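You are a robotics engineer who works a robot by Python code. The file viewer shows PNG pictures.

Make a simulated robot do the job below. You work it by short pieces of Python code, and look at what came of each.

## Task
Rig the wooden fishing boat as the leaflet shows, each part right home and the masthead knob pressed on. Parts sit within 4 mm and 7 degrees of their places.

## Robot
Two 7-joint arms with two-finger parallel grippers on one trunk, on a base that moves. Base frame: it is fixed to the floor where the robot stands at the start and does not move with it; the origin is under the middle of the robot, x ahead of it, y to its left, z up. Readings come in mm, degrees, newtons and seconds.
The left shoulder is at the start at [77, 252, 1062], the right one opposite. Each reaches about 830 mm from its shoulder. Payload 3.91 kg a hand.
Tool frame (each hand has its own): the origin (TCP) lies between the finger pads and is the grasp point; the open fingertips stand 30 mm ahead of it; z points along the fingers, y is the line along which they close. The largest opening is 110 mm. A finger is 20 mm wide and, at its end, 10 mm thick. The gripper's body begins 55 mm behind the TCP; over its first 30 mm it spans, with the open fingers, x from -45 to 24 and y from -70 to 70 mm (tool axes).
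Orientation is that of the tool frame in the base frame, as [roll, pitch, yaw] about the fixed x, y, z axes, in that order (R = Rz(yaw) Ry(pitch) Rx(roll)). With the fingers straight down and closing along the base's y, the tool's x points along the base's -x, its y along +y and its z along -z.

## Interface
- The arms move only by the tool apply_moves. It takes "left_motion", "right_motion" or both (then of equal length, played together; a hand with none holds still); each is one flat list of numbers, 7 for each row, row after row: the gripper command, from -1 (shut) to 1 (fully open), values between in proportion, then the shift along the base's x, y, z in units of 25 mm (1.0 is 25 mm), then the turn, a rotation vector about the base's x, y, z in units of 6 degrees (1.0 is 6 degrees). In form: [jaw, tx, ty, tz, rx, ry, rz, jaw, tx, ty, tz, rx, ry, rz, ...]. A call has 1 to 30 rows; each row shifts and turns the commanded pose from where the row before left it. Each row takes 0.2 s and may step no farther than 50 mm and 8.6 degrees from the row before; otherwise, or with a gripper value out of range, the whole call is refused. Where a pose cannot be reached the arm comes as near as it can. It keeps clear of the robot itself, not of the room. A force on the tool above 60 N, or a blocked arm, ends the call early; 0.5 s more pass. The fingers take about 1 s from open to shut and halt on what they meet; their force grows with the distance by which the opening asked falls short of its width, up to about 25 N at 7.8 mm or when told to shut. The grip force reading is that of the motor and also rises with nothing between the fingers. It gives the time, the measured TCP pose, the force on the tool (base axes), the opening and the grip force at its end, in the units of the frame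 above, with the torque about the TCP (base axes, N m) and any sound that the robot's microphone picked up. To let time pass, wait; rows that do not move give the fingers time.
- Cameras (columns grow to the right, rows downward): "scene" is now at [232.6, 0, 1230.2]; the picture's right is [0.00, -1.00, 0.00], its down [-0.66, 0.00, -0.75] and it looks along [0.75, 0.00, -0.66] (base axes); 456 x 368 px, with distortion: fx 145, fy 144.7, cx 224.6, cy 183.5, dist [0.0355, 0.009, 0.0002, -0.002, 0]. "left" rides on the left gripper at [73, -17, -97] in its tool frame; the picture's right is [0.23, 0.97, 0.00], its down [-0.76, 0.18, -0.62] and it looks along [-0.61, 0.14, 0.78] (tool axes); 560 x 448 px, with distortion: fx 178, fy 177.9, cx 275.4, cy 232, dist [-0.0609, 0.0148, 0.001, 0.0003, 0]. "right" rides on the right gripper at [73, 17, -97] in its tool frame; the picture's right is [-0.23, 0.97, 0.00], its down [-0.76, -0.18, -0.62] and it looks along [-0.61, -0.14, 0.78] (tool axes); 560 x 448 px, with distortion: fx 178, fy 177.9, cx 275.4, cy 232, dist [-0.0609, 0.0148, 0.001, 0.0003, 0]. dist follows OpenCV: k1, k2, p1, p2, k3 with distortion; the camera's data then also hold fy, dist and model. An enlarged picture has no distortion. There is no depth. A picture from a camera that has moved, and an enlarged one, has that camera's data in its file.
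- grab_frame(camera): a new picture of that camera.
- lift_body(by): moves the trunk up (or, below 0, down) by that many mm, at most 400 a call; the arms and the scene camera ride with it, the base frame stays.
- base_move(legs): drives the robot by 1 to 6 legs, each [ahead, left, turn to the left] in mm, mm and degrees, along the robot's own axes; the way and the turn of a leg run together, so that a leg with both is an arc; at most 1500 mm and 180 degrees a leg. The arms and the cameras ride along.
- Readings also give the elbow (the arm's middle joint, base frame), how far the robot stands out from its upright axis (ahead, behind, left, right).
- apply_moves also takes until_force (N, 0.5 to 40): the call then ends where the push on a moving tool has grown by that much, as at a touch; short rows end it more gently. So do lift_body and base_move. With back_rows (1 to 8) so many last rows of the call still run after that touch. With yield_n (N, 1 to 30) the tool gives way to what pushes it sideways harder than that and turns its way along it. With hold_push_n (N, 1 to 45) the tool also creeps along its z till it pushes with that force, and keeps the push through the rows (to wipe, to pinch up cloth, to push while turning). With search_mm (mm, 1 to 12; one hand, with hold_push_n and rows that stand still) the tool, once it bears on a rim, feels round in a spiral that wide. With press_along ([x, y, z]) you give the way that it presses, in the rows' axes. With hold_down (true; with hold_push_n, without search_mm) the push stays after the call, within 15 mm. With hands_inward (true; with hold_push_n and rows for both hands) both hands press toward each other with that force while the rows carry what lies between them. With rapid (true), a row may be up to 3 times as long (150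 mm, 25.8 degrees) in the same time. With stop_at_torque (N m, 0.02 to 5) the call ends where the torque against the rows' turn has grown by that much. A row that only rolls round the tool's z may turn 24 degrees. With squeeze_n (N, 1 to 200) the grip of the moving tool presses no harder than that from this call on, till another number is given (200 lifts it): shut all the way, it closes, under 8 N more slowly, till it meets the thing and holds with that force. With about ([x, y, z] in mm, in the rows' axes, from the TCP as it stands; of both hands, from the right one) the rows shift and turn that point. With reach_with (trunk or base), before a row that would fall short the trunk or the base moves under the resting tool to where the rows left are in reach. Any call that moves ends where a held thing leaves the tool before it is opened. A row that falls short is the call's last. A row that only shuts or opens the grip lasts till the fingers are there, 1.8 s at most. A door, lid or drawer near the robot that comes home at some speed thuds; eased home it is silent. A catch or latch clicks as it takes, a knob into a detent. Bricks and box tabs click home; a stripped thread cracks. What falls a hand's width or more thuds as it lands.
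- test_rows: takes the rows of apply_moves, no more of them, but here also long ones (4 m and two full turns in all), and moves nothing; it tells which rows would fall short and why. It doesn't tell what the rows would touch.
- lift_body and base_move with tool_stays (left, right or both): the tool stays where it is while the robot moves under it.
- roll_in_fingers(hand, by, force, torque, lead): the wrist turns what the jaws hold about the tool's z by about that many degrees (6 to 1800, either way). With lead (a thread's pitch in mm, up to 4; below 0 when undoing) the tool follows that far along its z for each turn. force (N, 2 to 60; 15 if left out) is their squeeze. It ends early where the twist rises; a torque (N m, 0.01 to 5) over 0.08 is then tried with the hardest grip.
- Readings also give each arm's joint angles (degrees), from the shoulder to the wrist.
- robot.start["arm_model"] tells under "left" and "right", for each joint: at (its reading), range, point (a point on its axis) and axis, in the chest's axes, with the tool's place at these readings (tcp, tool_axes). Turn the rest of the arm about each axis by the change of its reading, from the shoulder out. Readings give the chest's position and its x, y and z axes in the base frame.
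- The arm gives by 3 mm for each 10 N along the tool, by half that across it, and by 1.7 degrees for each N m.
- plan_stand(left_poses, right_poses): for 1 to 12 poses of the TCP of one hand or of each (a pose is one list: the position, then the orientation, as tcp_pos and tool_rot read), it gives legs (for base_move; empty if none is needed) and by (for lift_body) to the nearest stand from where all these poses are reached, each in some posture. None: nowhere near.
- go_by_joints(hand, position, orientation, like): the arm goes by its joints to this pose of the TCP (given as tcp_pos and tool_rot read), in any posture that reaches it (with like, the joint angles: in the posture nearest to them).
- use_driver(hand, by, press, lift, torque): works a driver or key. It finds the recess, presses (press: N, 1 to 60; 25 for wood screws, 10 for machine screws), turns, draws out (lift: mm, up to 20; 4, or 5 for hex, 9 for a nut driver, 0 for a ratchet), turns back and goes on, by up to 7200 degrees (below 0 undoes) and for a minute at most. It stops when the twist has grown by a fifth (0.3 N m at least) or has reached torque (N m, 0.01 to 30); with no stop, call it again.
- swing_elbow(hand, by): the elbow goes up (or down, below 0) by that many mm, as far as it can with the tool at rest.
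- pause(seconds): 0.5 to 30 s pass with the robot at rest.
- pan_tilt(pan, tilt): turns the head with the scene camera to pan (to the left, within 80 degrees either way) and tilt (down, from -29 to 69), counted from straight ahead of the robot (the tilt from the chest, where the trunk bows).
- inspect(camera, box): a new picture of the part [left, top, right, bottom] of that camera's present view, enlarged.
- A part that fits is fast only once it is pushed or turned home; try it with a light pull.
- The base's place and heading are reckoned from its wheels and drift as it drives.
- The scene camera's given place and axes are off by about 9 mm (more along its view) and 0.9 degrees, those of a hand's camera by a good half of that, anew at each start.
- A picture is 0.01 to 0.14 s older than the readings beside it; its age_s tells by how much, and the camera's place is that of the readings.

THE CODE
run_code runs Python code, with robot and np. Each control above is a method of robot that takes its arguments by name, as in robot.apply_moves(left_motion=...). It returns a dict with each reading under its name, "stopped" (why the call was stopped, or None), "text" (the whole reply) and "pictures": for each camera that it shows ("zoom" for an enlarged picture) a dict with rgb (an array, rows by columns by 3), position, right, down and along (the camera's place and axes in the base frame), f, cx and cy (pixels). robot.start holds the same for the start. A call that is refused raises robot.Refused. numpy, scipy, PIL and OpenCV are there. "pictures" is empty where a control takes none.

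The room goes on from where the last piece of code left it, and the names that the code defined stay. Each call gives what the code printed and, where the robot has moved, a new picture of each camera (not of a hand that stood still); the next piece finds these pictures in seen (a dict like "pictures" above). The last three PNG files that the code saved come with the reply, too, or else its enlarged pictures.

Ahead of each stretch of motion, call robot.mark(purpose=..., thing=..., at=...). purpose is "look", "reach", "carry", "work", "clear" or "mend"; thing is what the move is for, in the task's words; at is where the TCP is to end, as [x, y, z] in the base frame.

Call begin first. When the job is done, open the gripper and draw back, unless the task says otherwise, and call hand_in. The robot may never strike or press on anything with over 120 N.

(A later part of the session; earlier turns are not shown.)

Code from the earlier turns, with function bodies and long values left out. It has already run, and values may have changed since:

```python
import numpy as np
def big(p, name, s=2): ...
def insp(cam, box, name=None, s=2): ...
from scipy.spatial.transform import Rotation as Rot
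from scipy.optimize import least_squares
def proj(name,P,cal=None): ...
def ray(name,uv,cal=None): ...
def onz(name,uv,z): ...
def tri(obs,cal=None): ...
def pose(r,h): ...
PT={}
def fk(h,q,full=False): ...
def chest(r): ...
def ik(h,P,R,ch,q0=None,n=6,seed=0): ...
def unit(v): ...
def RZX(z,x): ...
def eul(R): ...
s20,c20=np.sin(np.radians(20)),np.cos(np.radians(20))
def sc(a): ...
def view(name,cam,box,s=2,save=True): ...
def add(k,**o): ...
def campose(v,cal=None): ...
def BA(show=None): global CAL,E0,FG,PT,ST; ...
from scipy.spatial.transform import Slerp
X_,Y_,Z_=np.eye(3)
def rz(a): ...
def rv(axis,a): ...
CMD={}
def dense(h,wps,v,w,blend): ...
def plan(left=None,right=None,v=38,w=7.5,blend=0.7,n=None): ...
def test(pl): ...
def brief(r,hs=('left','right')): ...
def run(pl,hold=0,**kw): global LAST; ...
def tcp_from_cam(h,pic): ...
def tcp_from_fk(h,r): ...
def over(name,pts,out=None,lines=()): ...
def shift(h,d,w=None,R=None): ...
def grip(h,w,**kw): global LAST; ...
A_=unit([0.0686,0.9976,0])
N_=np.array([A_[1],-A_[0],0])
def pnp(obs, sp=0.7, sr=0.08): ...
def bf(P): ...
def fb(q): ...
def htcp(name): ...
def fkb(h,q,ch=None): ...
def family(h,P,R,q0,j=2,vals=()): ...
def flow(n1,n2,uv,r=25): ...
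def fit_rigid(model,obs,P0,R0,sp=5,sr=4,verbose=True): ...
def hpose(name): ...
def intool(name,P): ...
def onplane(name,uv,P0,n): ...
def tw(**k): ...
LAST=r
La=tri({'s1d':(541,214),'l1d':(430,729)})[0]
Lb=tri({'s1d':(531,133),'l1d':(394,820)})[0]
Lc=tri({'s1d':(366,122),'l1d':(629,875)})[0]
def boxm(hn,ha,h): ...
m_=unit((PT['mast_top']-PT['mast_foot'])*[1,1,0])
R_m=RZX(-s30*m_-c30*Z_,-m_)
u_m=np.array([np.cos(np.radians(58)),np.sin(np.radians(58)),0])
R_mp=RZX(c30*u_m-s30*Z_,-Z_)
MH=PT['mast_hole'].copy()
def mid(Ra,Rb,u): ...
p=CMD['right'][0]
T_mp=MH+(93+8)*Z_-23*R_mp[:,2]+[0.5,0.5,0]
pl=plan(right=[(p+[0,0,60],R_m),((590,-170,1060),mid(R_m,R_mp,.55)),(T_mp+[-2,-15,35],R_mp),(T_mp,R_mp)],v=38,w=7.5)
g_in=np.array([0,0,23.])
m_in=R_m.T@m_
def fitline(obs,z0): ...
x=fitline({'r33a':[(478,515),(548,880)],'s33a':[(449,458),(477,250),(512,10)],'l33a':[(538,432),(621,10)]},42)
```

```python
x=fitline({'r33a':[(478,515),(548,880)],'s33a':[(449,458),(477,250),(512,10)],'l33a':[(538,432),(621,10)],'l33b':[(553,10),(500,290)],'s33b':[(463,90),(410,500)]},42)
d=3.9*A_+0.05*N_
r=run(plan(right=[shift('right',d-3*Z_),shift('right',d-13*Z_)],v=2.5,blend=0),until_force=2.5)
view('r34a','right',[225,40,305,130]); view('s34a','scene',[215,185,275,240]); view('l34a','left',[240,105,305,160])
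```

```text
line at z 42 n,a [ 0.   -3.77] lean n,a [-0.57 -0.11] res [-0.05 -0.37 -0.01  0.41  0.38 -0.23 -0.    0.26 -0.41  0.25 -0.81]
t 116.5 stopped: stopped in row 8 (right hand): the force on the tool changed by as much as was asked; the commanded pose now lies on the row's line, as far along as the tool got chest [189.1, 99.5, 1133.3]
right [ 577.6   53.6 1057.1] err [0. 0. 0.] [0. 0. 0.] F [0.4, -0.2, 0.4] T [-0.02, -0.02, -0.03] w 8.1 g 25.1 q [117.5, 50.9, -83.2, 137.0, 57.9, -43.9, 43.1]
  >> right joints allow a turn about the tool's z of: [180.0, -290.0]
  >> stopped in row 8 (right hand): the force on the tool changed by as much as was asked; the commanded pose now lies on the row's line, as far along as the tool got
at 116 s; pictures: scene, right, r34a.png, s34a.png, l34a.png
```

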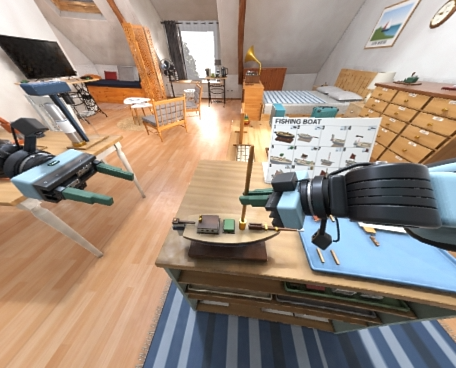

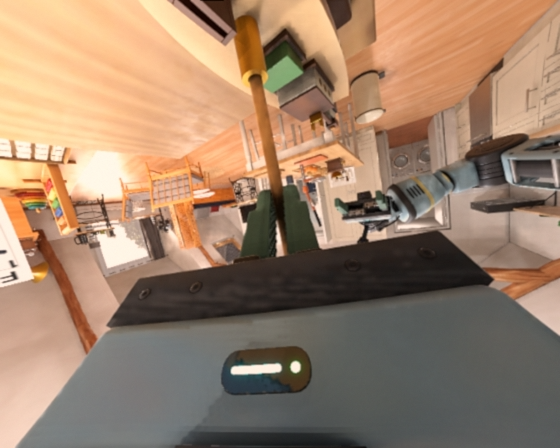

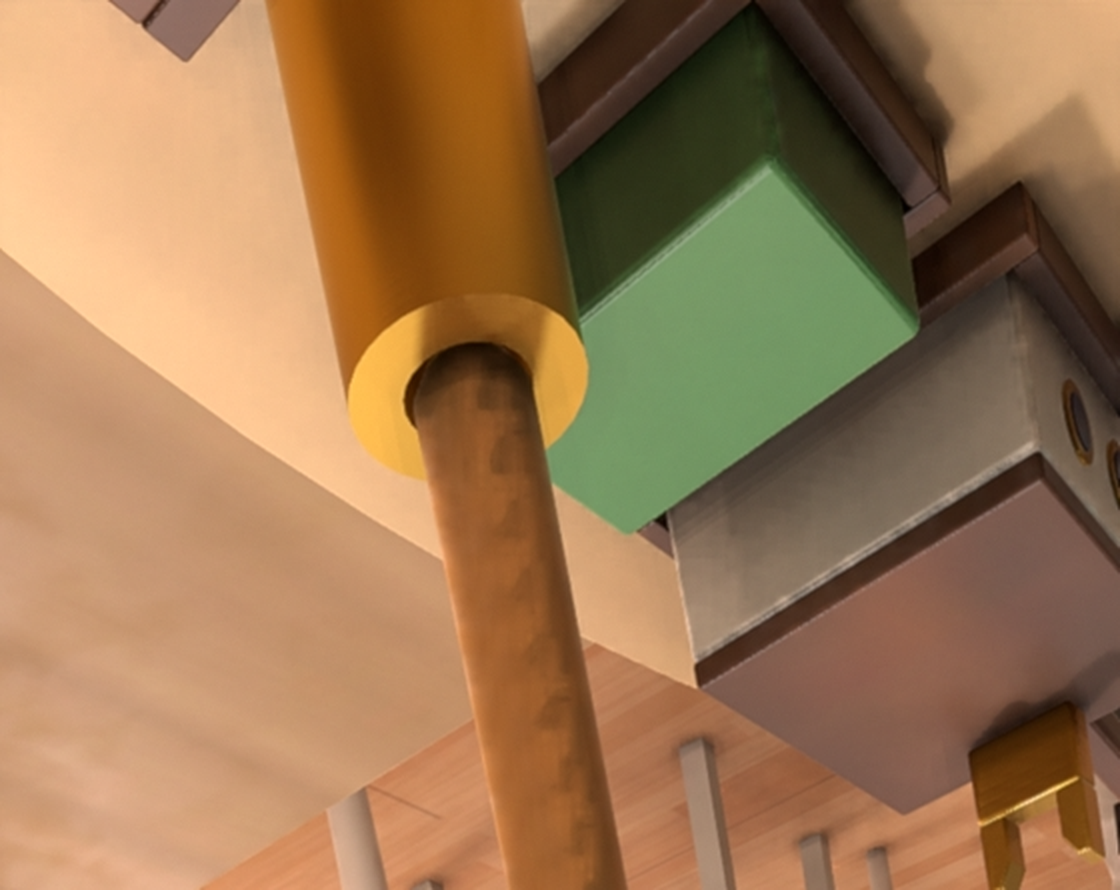

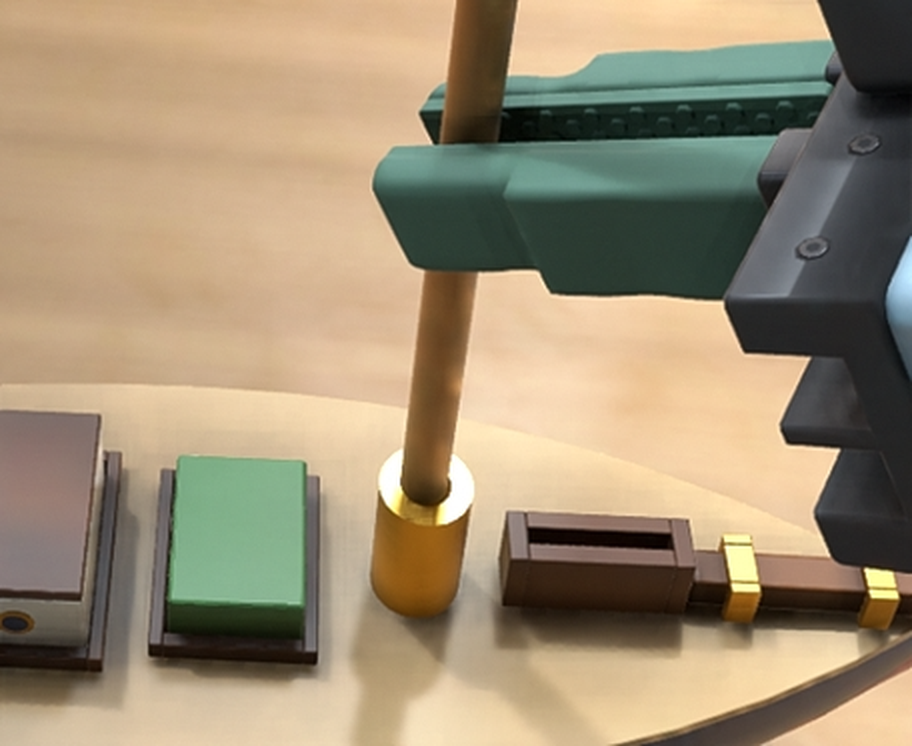

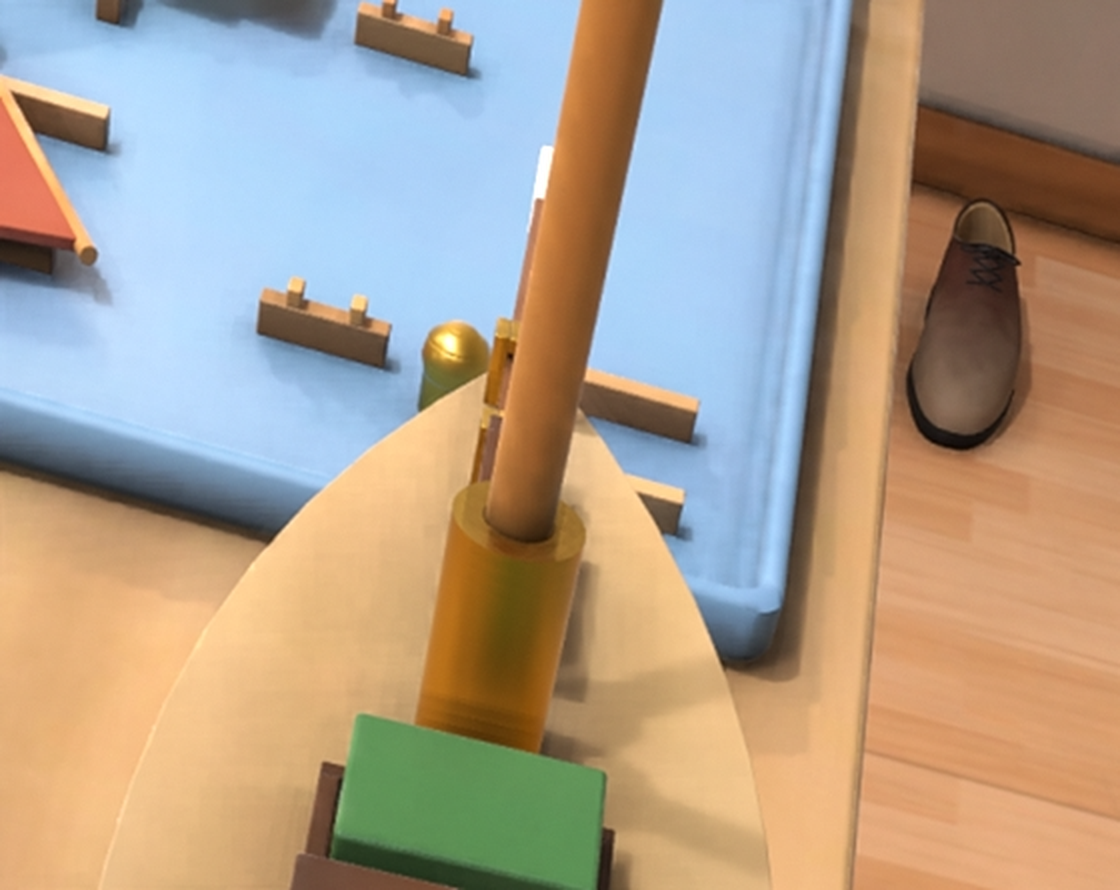

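```python
d=0.55*N_-0.2*A_
robot.mark(purpose='carry',thing='mast',at=[578,53,1024])
r=run(plan(right=[shift('right',d-1*Z_),shift('right',d+0.15*N_-35*Z_)],v=3.5,blend=0),until_force=3.5)
view('s35a','scene',[215,185,275,240]); view('l35a','left',[240,105,305,160]); print(htcp(('r35a',view('r35a','right',[225,60,305,170],save=False))[0]))
```

```text
t 119.7 stopped: stopped in row 13 (right hand): the force on the tool changed by as much as was asked; the commanded pose now lies on the row's line, as far along as the tool got chest [189.1, 99.5, 1133.2]
right [ 577.    52.2 1024.2] err [0. 0. 0.] [0. 0. 0.] F [0.6, -0.4, -0.5] T [-0.02, -0.04, -0.01] w 8.1 g 25.5 q [112.1, 51.0, -84.4, 137.3, 51.1, -42.8, 43.9]
  >> right joints allow a turn about the tool's z of: [190.0, -310.0]
  >> stopped in row 13 (right hand): the force on the tool changed by as much as was asked; the commanded pose now lies on the row's line, as far along as the tool got
[ 577.     50.8  1024.03]
at 120 s; pictures: scene, right, s35a.png, l35a.png
```

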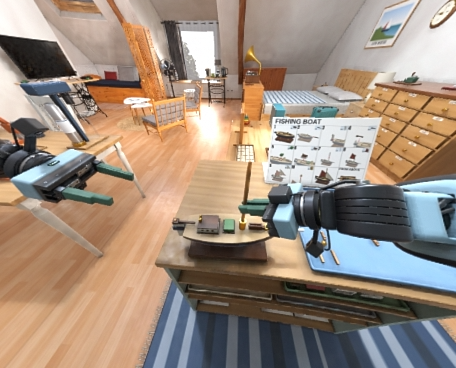

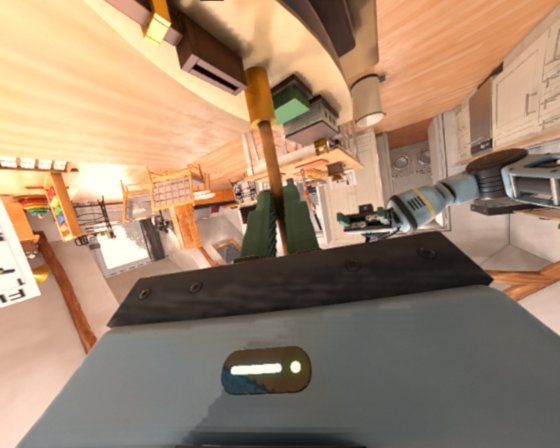

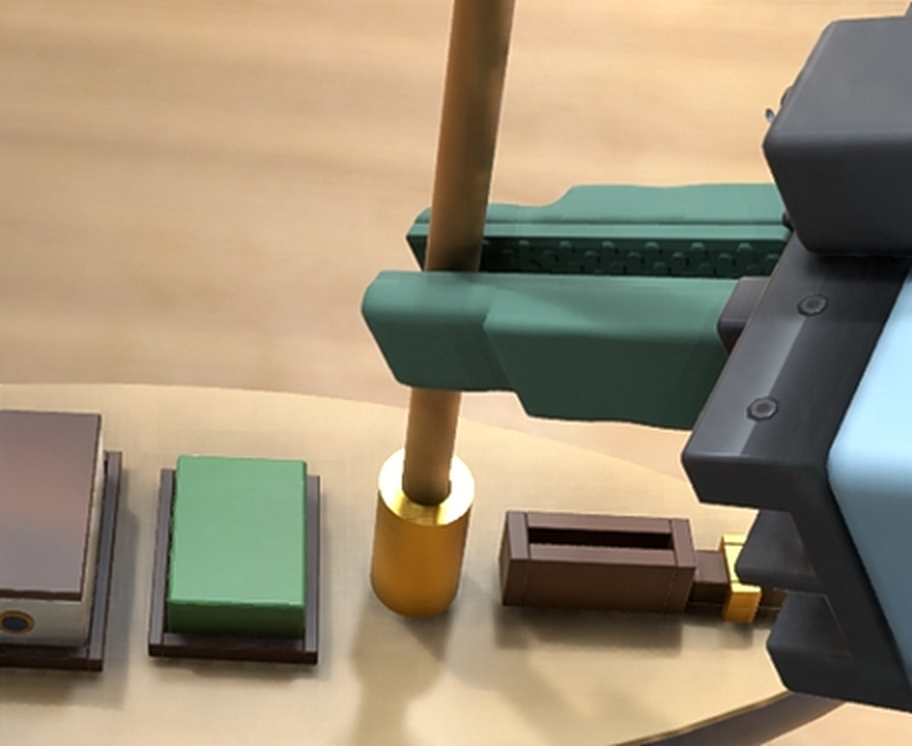

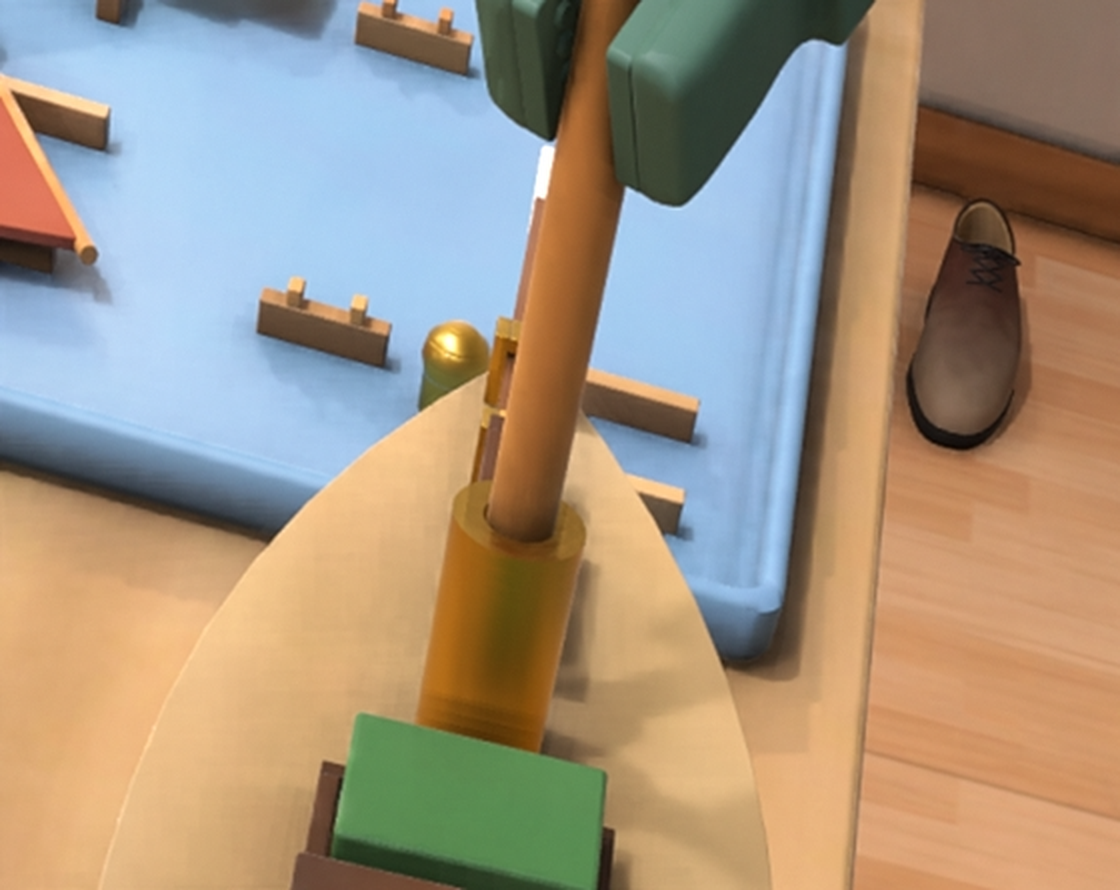

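```python
for k,o in {'peak':{'r31b':(213,474),'s31c':(381,559),'r1d':(988,263),'l1d':(1005,504)},'clew':{'r31b':(927,119),'s31c':(96,129)},'tack':{'r31b':(927,690),'s31c':(506,151)},
  'boom end':{'r31b':(953,64),'s31c':(68,109)},'gaff end':{'r31b':(193,470),'s31c':(374,572)},'ringB':{'r31b':(938,730),'s31c':(540,151),'r1d':(715,621),'l1d':(804,750)},'ringG':{'r31b':(465,813),'s31c':(695,427),'r1d':(699,414),'l1d':(767,545)},
  'batten end':{'r31b':(266,748),'s31c':(651,569)},'jb2 end':{'r1d':(603,492),'l1d':(699,591),'s31c':(770,345)},'jb1 end':{'r1d':(584,346),'l1d':(664,433)}}.items():
    a,e=tri(o); PT['m_'+k]=a; print(k,a,e)
U_s=unit(PT['m_ringG']-PT['m_ringB']); print(U_s,np.linalg.norm(PT['m_ringG']-PT['m_ringB'])); U_s=unit(U_s*[1,1,0]); A_s=np.cross(U_s,Z_); print(A_s)
for k in PT:
    if k.startswith('m_'): d=PT[k]-PT['m_ringB']; print(k,round(d@U_s,1),round(d@A_s,1),round(PT[k][2],1))
# ring sizes from the near face of the boom ring and of the gaff ring
for nm,c,uvs in [('B',PT['m_ringB']+3.5*U_s,[(916,697),(916,774),(916,712),(916,758)]),('G',PT['m_ringG']+3.5*U_s,[(449,779),(452,853),(449,794),(452,838)])]:
    print(nm,[round((onplane('r31b',uv,c,U_s)-c)@A_s,1) for uv in uvs])
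```

```text
peak [ 670.45 -216.16  835.27] [1.16 0.48 0.62 0.48]
clew [ 812.64 -201.47  837.23] [0.61 0.61]
tack [ 800.2  -310.27  838.87] [0.2 0.2]
boom end [ 817.21 -194.56  839.12] [0.56 0.56]
gaff end [ 667.11 -212.79  834.73] [0.35 0.35]
ringB [ 802.12 -321.64  837.49] [1.99 0.78 1.44 1.04]
ringG [ 707.81 -311.68  835.71] [2.11 0.63 1.32 1.15]
batten end [ 668.91 -280.59  831.74] [0.15 0.15]
jb2 end [ 737.88 -351.31  829.59] [0.17 0.13 0.1 ]
jb1 end [ 674.93 -344.43  829.57] [0.97 0.97]
[-0.99  0.11 -0.02] 94.85854484622722
[ 0.11  0.99 -0.  ]
m_peak 142.0 91.1 835.3
m_clew 2.2 120.6 837.2
m_tack 3.1 11.1 838.9
m_boom end -1.7 128.0 839.1
m_gaff end 145.7 94.1 834.7
m_ringB 0.0 0.0 837.5
m_ringG 94.8 -0.0 835.7
m_batten end 136.8 26.8 831.7
m_jb2 end 60.8 -36.3 829.6
m_jb1 end 124.1 -36.0 829.6
B [np.float64(9.9), np.float64(-6.9), np.float64(6.7), np.float64(-3.4)]
G [np.float64(11.1), np.float64(-7.1), np.float64(7.5), np.float64(-3.3)]
at 120 s; pictures: none, as the robot has not moved
```

```python
robot.mark(purpose='clear',thing='mast',at=[555,15,1035])
grip('right',32)
U3=unit(PT['m_ringG']-PT['m_ringB']); W_s=np.cross(A_s,U3); W_s=W_s*np.sign(W_s[2])
R_s=RZX(-W_s,-A_s); RG=np.array([708,-312.5,835.7]); G_s=RG-3*A_s+19.8*W_s; p=CMD['right'][0]
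pl=plan(right=[(p-45*u_m+[0,0,12],None,30),((620,-170,1020),mid(R_mp,R_s,.65),24),(G_s+[0,5,75],R_s,20),(G_s+[0,0,30],R_s,20)],v=40,w=7.5); t_=test(pl)
if 'every row' in t_['text']:
    robot.mark(purpose='reach',thing='mainsail',at=G_s.round(1).tolist())
    r=run(pl)
    view('r36a','right',[235,140,325,230]); view('s36a','scene',[305,190,355,230]); view('s36b','scene',[205,150,295,240]); print(htcp('r36a'))
```

```text
t 120.5 stopped: None chest [189.1, 99.5, 1133.3]
right [ 577.3   52.8 1023.8] err [ 0.3  0.6 -0.4] [0. 0. 0.] F [-0.1, 0.0, 0.1] T [0.0, 0.02, -0.01] w 32.1 g 0.0 q [112.0, 50.8, -84.4, 137.3, 51.0, -42.9, 44.0]
  >> right joints allow a turn about the tool's z of: [190.0, -310.0]
{'right': 15} every row is in reach
t 124.0 stopped: None chest [189.1, 99.6, 1132.8]
right [ 707.3 -315.7  885.3] err [-0.02 -0.26 -0.2 ] [-0.19  0.09  0.33] F [-0.5, 0.5, 0.2] T [-0.02, 0.04, 0.03] w 19.8 g 0.1 q [118.2, 56.9, -98.6, 81.5, 90.6, -80.7, -59.5]
  >> right joints allow a turn about the tool's z of: [230.0, -110.0]
[ 706.81 -317.35  884.96]
at 124 s; pictures: scene, right, r36a.png, s36a.png, s36b.png
```

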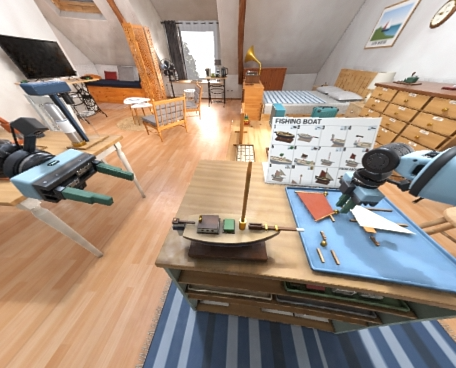

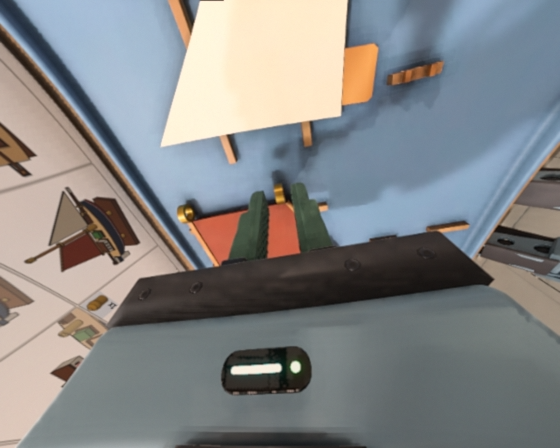

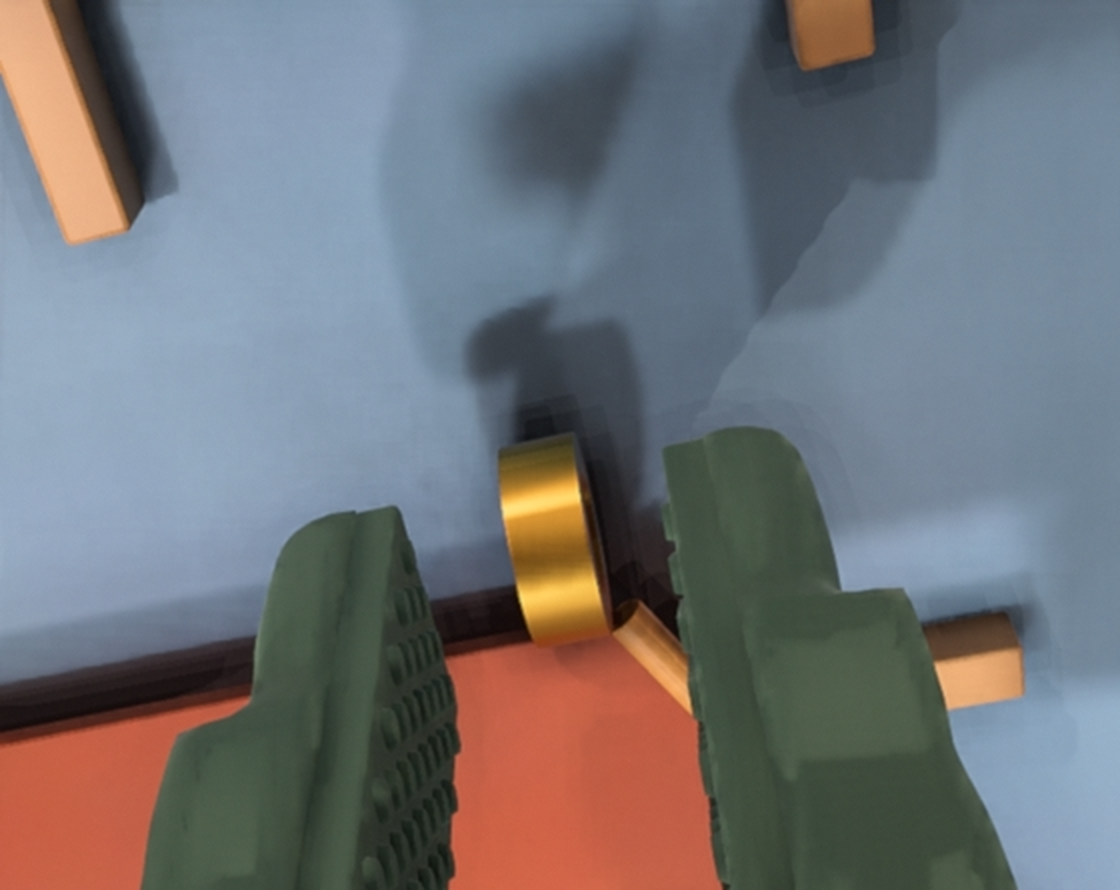

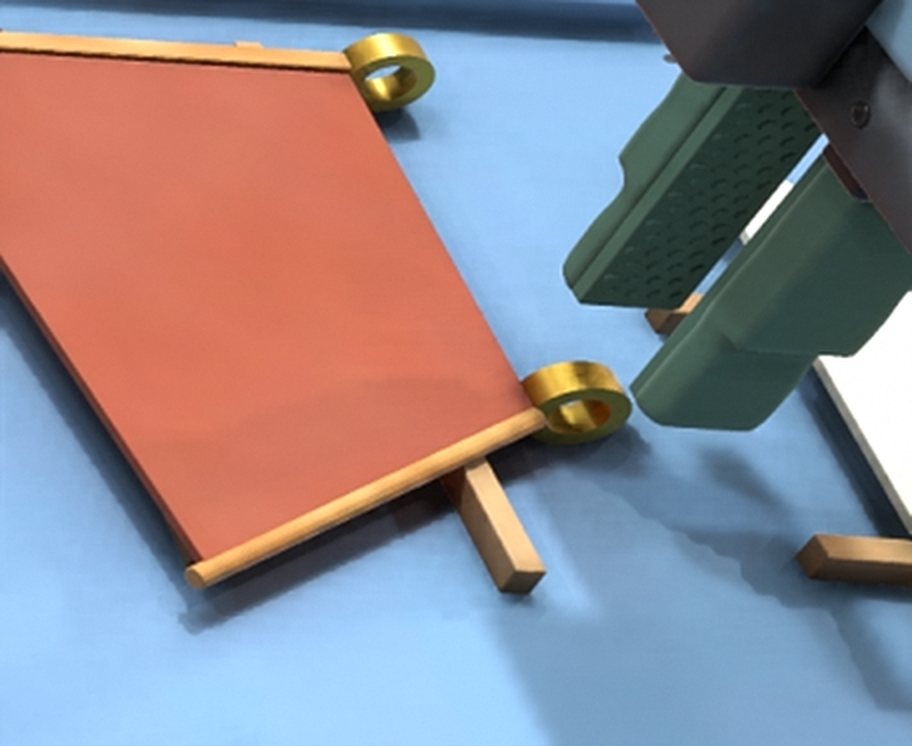

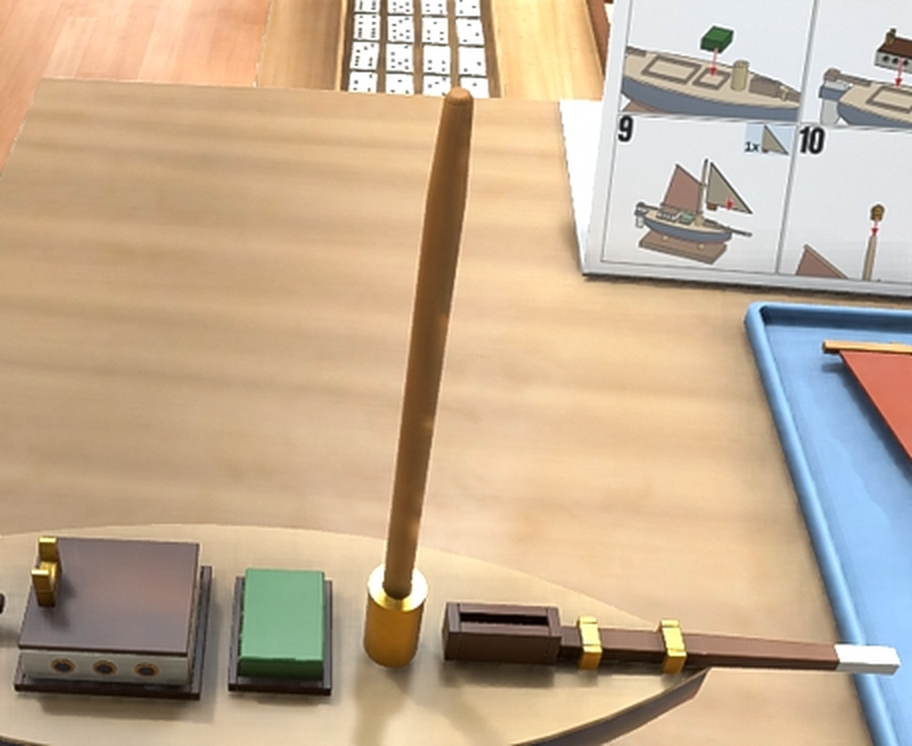

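```python
for nm,uv,z in [('r0',(500,451),839.5),('r1',(574,433),839.5),('r2',(538,646),832),('r3',(612,630),832),('gaffroot',(637,601),835.5),('luff',(450,655),836.8),('luff2',(10,742),837.3)]:
    print(nm,intool('r36a',onz('r36a',uv,z)))
a,e=tri({'r36a':(556,538),'s36a':(577,402)}); print(a,e,intool('r36a',a))
a,e=tri({'r36a':(1020,672),'s36a':(522,572)}); print('batten',a,e)
view('l36a','left',[250,20,340,140])
```

```text
r0 [ 5.79 -3.86 45.55]
r1 [ 5.97  2.83 45.44]
r2 [-18.25  -5.86  53.  ]
r3 [-18.09   1.7   52.87]
gaffroot [-13.55   4.9   49.33]
luff [-14.64 -13.85  48.36]
luff2 [-14.39 -59.81  48.66]
[ 708.96 -312.14  834.28] [0.71 0.71] [-5.57 -0.74 50.67]
batten [ 669.97 -280.97  830.17] [0.29 0.29]
at 124 s; pictures: l36a.png
```

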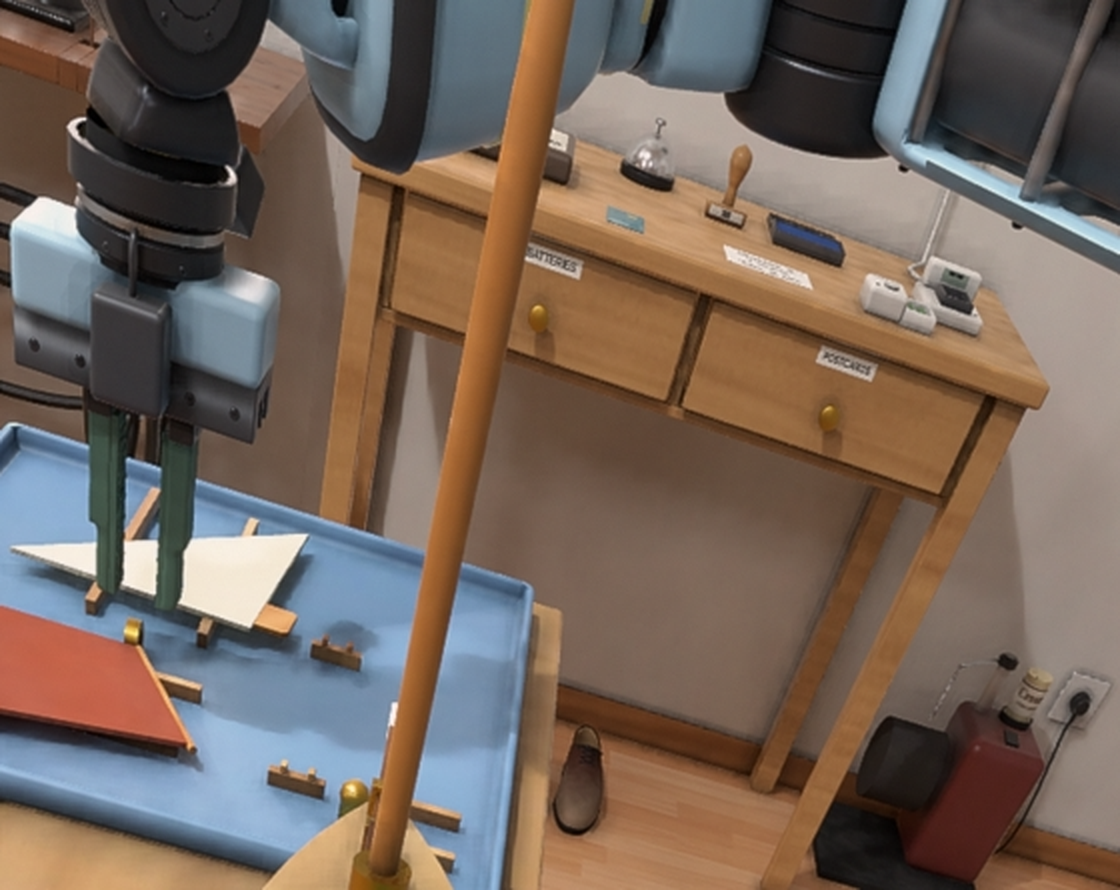

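```python
Rr=CMD['right'][1]
r=run(plan(right=[shift('right',Rr@np.array([-1.2,-1.1,10]),18),shift('right',Rr@np.array([-1.2,-1.1,29.3]),17)],v=8),until_force=3)
if not r['stopped']: r=grip('right',0)
view('r37a','right',[150,150,350,270]); view('s37a','scene',[290,185,350,232]); print(htcp('r37a'))
```

```text
t 125.7 stopped: None chest [189.2, 99.5, 1132.8]
right [ 710.6 -314.   856.3] err [1.52 0.42 0.08] [-0.19  0.09  0.33] F [0.7, 0.2, 0.0] T [0.0, 0.0, 0.0] w 18.0 g 0.0 q [114.9, 55.7, -98.7, 79.7, 89.5, -77.7, -59.8]
  >> right joints allow a turn about the tool's z of: [230.0, -110.0]
t 126.2 stopped: None chest [189.2, 99.5, 1132.8]
right [ 710.5 -314.1  856.2] err [ 1.42  0.32 -0.02] [-0.19  0.09  0.33] F [-0.4, 0.3, 0.4] T [0.0, 0.02, -0.01] w 7.0 g 25.0 q [114.9, 55.7, -98.7, 79.6, 89.6, -77.7, -59.9]
  >> right joints allow a turn about the tool's z of: [230.0, -110.0]
[ 710.41 -316.95  855.16]
at 126 s; pictures: scene, right, r37a.png, s37a.png
```

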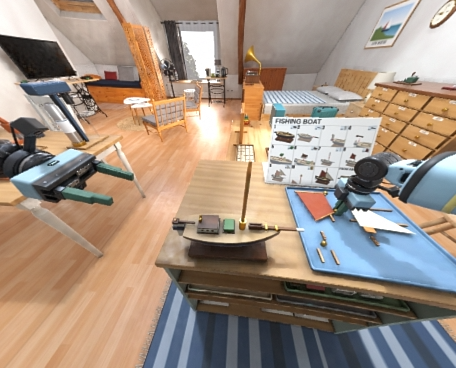

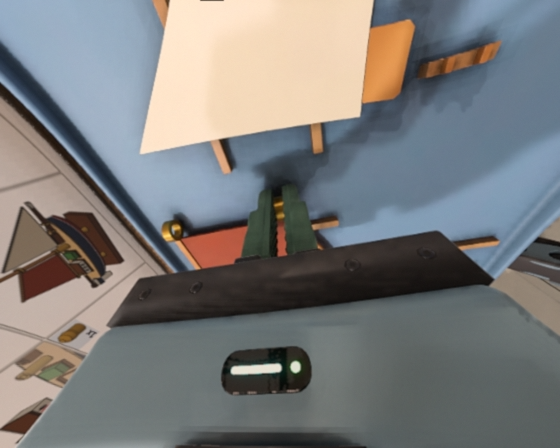

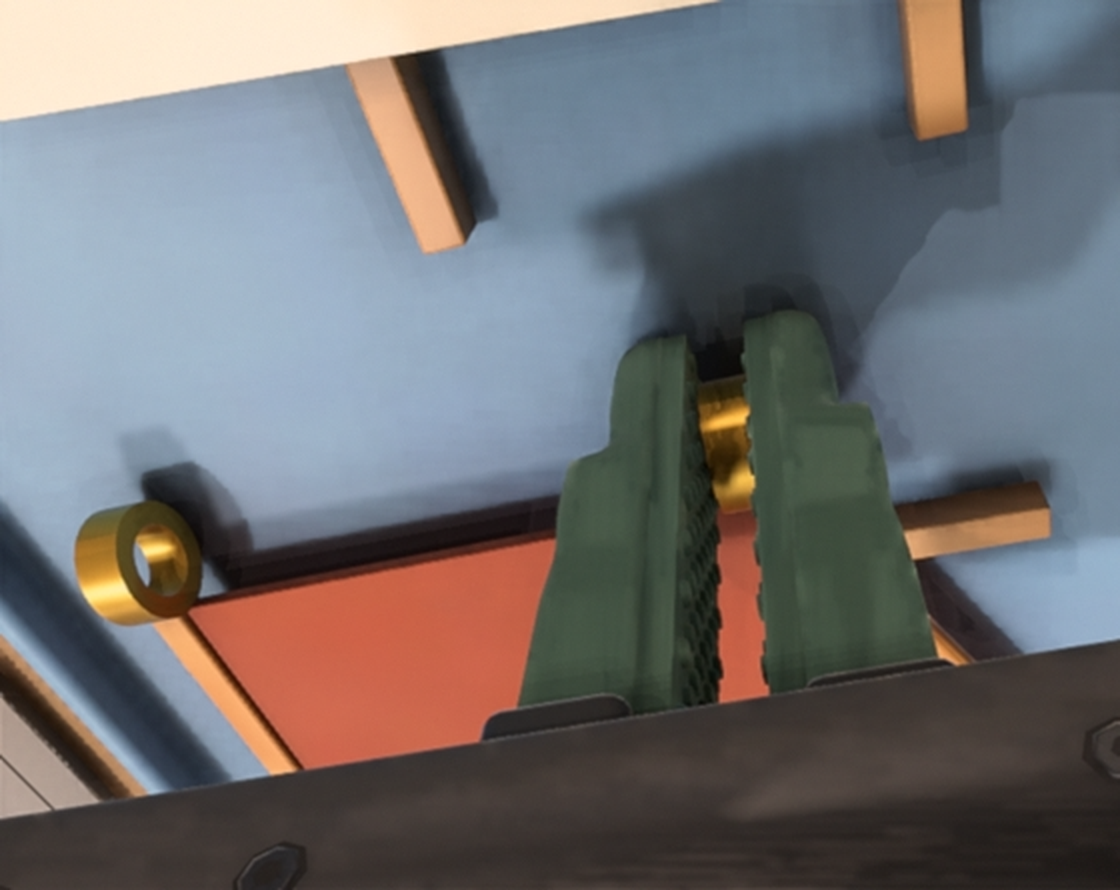

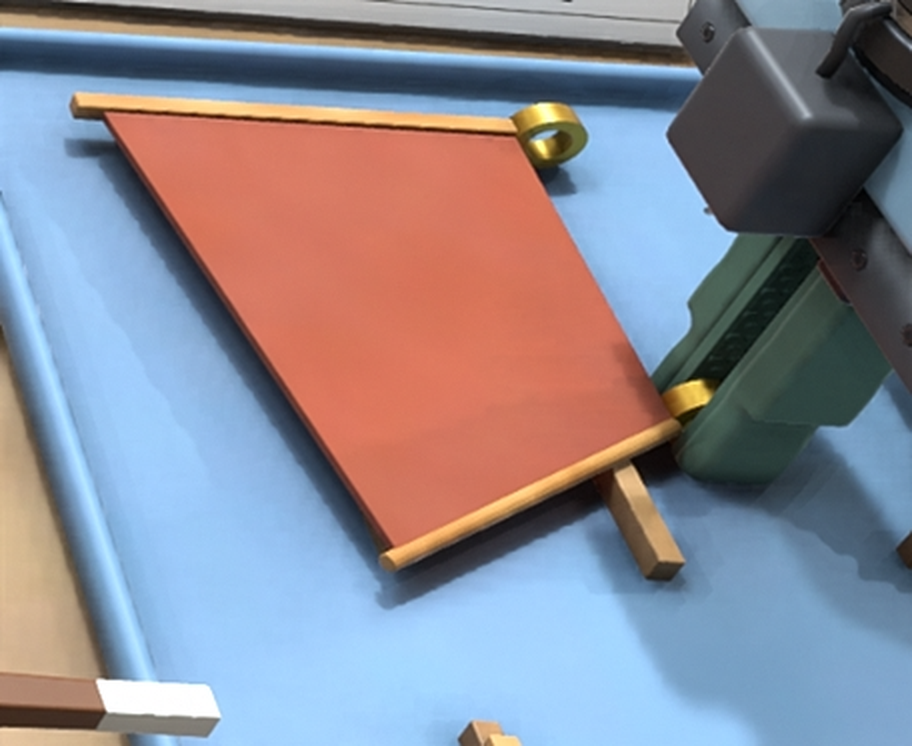

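```python
def sail_from_R(P,R): return P+R@np.array([-4.5,-94.9,21]), R[:,1], -R[:,0]   # boom ring centre, up, aft
def left_for(O,U,Af):
    z=-c20*Af-s20*U; return O+73*U+99*Af, RZX(z,-U)
R_Rs=RZX([0,1,-1],[0,-1,-1]); T_Rs=np.array([563,-188,1137.])
T_Ls,R_Ls=left_for(*sail_from_R(T_Rs,R_Rs)); print(T_Ls)
MT=fb([0,0,226.5])
T_Lt,R_Lt=left_for(MT+12*Z_,Z_,A_); T_Lb,_=left_for(fb([0,0,37.5]),Z_,A_); print(T_Lt,T_Lb)
qL=np.array(LAST['left_joint angles']); ch=chest(LAST)
e,q=ik('left',T_Ls,R_Ls,ch,q0=np.array([140,15,-70,90,-70,70,80.]),n=1); print(e,q.round())
e,q=ik('left',T_Lt,R_Lt,ch,q0=q,n=1); print(e,q.round()); e,q=ik('left',T_Lb,R_Lt,ch,q0=q,n=1); print(e,q.round())
print(ik('right',T_Rs,R_Rs,ch,q0=np.array(LAST['right_joint angles']),n=1))
p=CMD['right'][0]; RLc=CMD['left'][1]; pre=T_Ls-62*R_Ls[:,2]
Lw=[((590,300,1170),mid(RLc,R_Ls,.35),50),((560,110,1275),mid(RLc,R_Ls,.8),34),(pre,R_Ls,30)]
Rw=[(p+[-3,0,50],None),((640,-270,1020),mid(R_s,R_Rs,.4)),(T_Rs,R_Rs)]
pl=plan(left=Lw,right=Rw,v=38,w=7.5); t_=test(pl)
tw(left=Lw+[(T_Ls,R_Ls)],right=Rw+[(T_Rs,R_Rs)])
```

```text
[ 584.9   -99.97 1195.34]
[ 594.61  164.74 1230.9 ] [ 594.61  164.74 1029.9 ]
0.0007004914628448218 [135.  -1. -73.  91. -99.  65. 107.]
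0.0009351952397306897 [132.  48. -78. 105. -33.  51. 138.]
0.0006535733549210662 [110.  52. -85. 113. -40.  39. 119.]
(np.float64(0.0007538628902368048), array([106.1 ,  71.91, -48.66, 109.07, 130.76, -88.35, -43.52]))
{'left': 17, 'right': 17} every row is in reach
every row is in reach
at 126 s; pictures: scene
```

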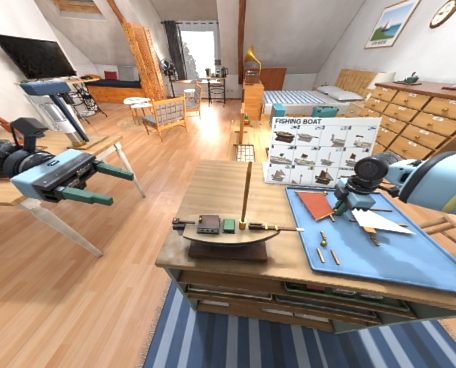

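```python
def grid(xs,ys,zs): return np.array(np.meshgrid(xs,ys,zs)).reshape(3,-1).T
def handpts(h,w):
    f=np.r_[grid([-10,0,10],[w/2,w/2+10],np.linspace(5,30,4)),grid([-10,0,10],[w/2,w/2+17],np.linspace(-55,5,6))]; f=np.r_[f,f*[1,-1,1]]
    b=np.r_[grid(np.linspace(-26,26,4),np.linspace(-72,72,9),np.linspace(-115,-55,4)),grid([-48],np.linspace(-22,22,3),np.linspace(-115,-55,4)),grid(np.linspace(-50,50,5),np.linspace(-50,50,5),np.linspace(-240,-115,6))]
    c=grid([55,75,98],np.array([-25,0,25])+(-17 if h=='left' else 17),[-130,-105,-82])
    return np.r_[f,b,c]
def segd(P,a,b):
    t=np.clip((P-a)@(b-a)/((b-a)@(b-a)),0,1); return np.linalg.norm(P-a-t[:,None]*(b-a),axis=1)
def boxd(P,lo,hi): q=bf(P); return np.linalg.norm(np.maximum(0,np.maximum(lo-q,q-hi)),axis=1)
nl=unit(np.cross(Lb-La,Lc-La)); nl*=-np.sign(nl[0])
OBST={'mast':lambda P:segd(P,fb([0,0,0]),MT)-5,'hull':lambda P:boxd(P,np.array([-50,-170,-100]),np.array([50,200,0])),'deck':lambda P:boxd(P,np.array([-23,-56,0]),np.array([23,200,44])),
      'leaflet':lambda P:np.where(P[:,2]<1120,(P-La)@nl,999)}
def clear(pl,held={},skip=0):
    for h,(rows,P,Rs,W) in pl.items():
        for nm,get in [('hand',lambda w:handpts(h,w))]+([('part',lambda w:held[h])] if h in held else []):
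            D={k:[f(p+get(w)@R.T).min() for p,R,w in zip(P,Rs,W)] for k,f in OBST.items()}
            print(h,nm,{k:(round(min(v[skip:])),int(np.argmin(v[skip:]))+skip) for k,v in D.items()})
SAIL=np.array([(u,a) for u,a in [(0,-9),(-4,0),(0,0),(0,30),(0,60),(0,90),(0,128),(70,107),(146,94),(120,50),(99,0),(95,-9),(50,10)]],float)
def sailpts(O,U,Af): return O+SAIL[:,:1]*U+SAIL[:,1:]*Af
clear(pl,{'right':sailpts(*sail_from_R(np.zeros(3),np.eye(3)))})
```

```text
left hand {'mast': (75, 13), 'hull': (160, 0), 'deck': (125, 0), 'leaflet': (285, 0)}
right hand {'mast': (221, 17), 'hull': (160, 10), 'deck': (230, 14), 'leaflet': (100, 0)}
right part {'mast': (164, 17), 'hull': (89, 6), 'deck': (186, 9), 'leaflet': (40, 0)}
at 126 s; pictures: none, as the robot has not moved
```

```python
robot.mark(purpose='carry',thing='mainsail',at=T_Rs.round(1).tolist())
r=run(pl)
view('l38a','left',[170,60,400,260]); view('s38a','scene',[270,100,420,200]); view('r38a','right',[140,150,350,270]); print(htcp('l38a'),htcp('r38a'))
```

```text
t 130.1 stopped: None chest [190.0, 100.3, 1133.5]
left [ 563.2  -58.9 1233.9] err [-0.49 -0.13 -2.63] [ 0.46 -0.3   0.06] F [-0.8, -0.2, -0.3] T [0.01, 0.01, -0.01] w 30.7 g 0.1 q [142.1, 6.4, -73.3, 96.5, -90.8, 65.2, 107.9]
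right [ 564.3 -187.4 1136.5] err [ 1.3  0.6 -0.5] [-0.2  -0.07  0.03] F [-0.6, -1.0, 0.3] T [0.01, 0.05, 0.01] w 7.0 g 25.4 q [131.3, 75.3, -79.4, 108.9, 136.5, -82.3, -49.6]
  >> left joints allow a turn about the tool's z of: [280.0, -60.0]
  >> right joints allow a turn about the tool's z of: [230.0, -120.0]
[ 563.25  -59.3  1233.88] [ 565.16 -188.94 1136.83]
at 130 s; pictures: scene, right, left, l38a.png, s38a.png, r38a.png
```

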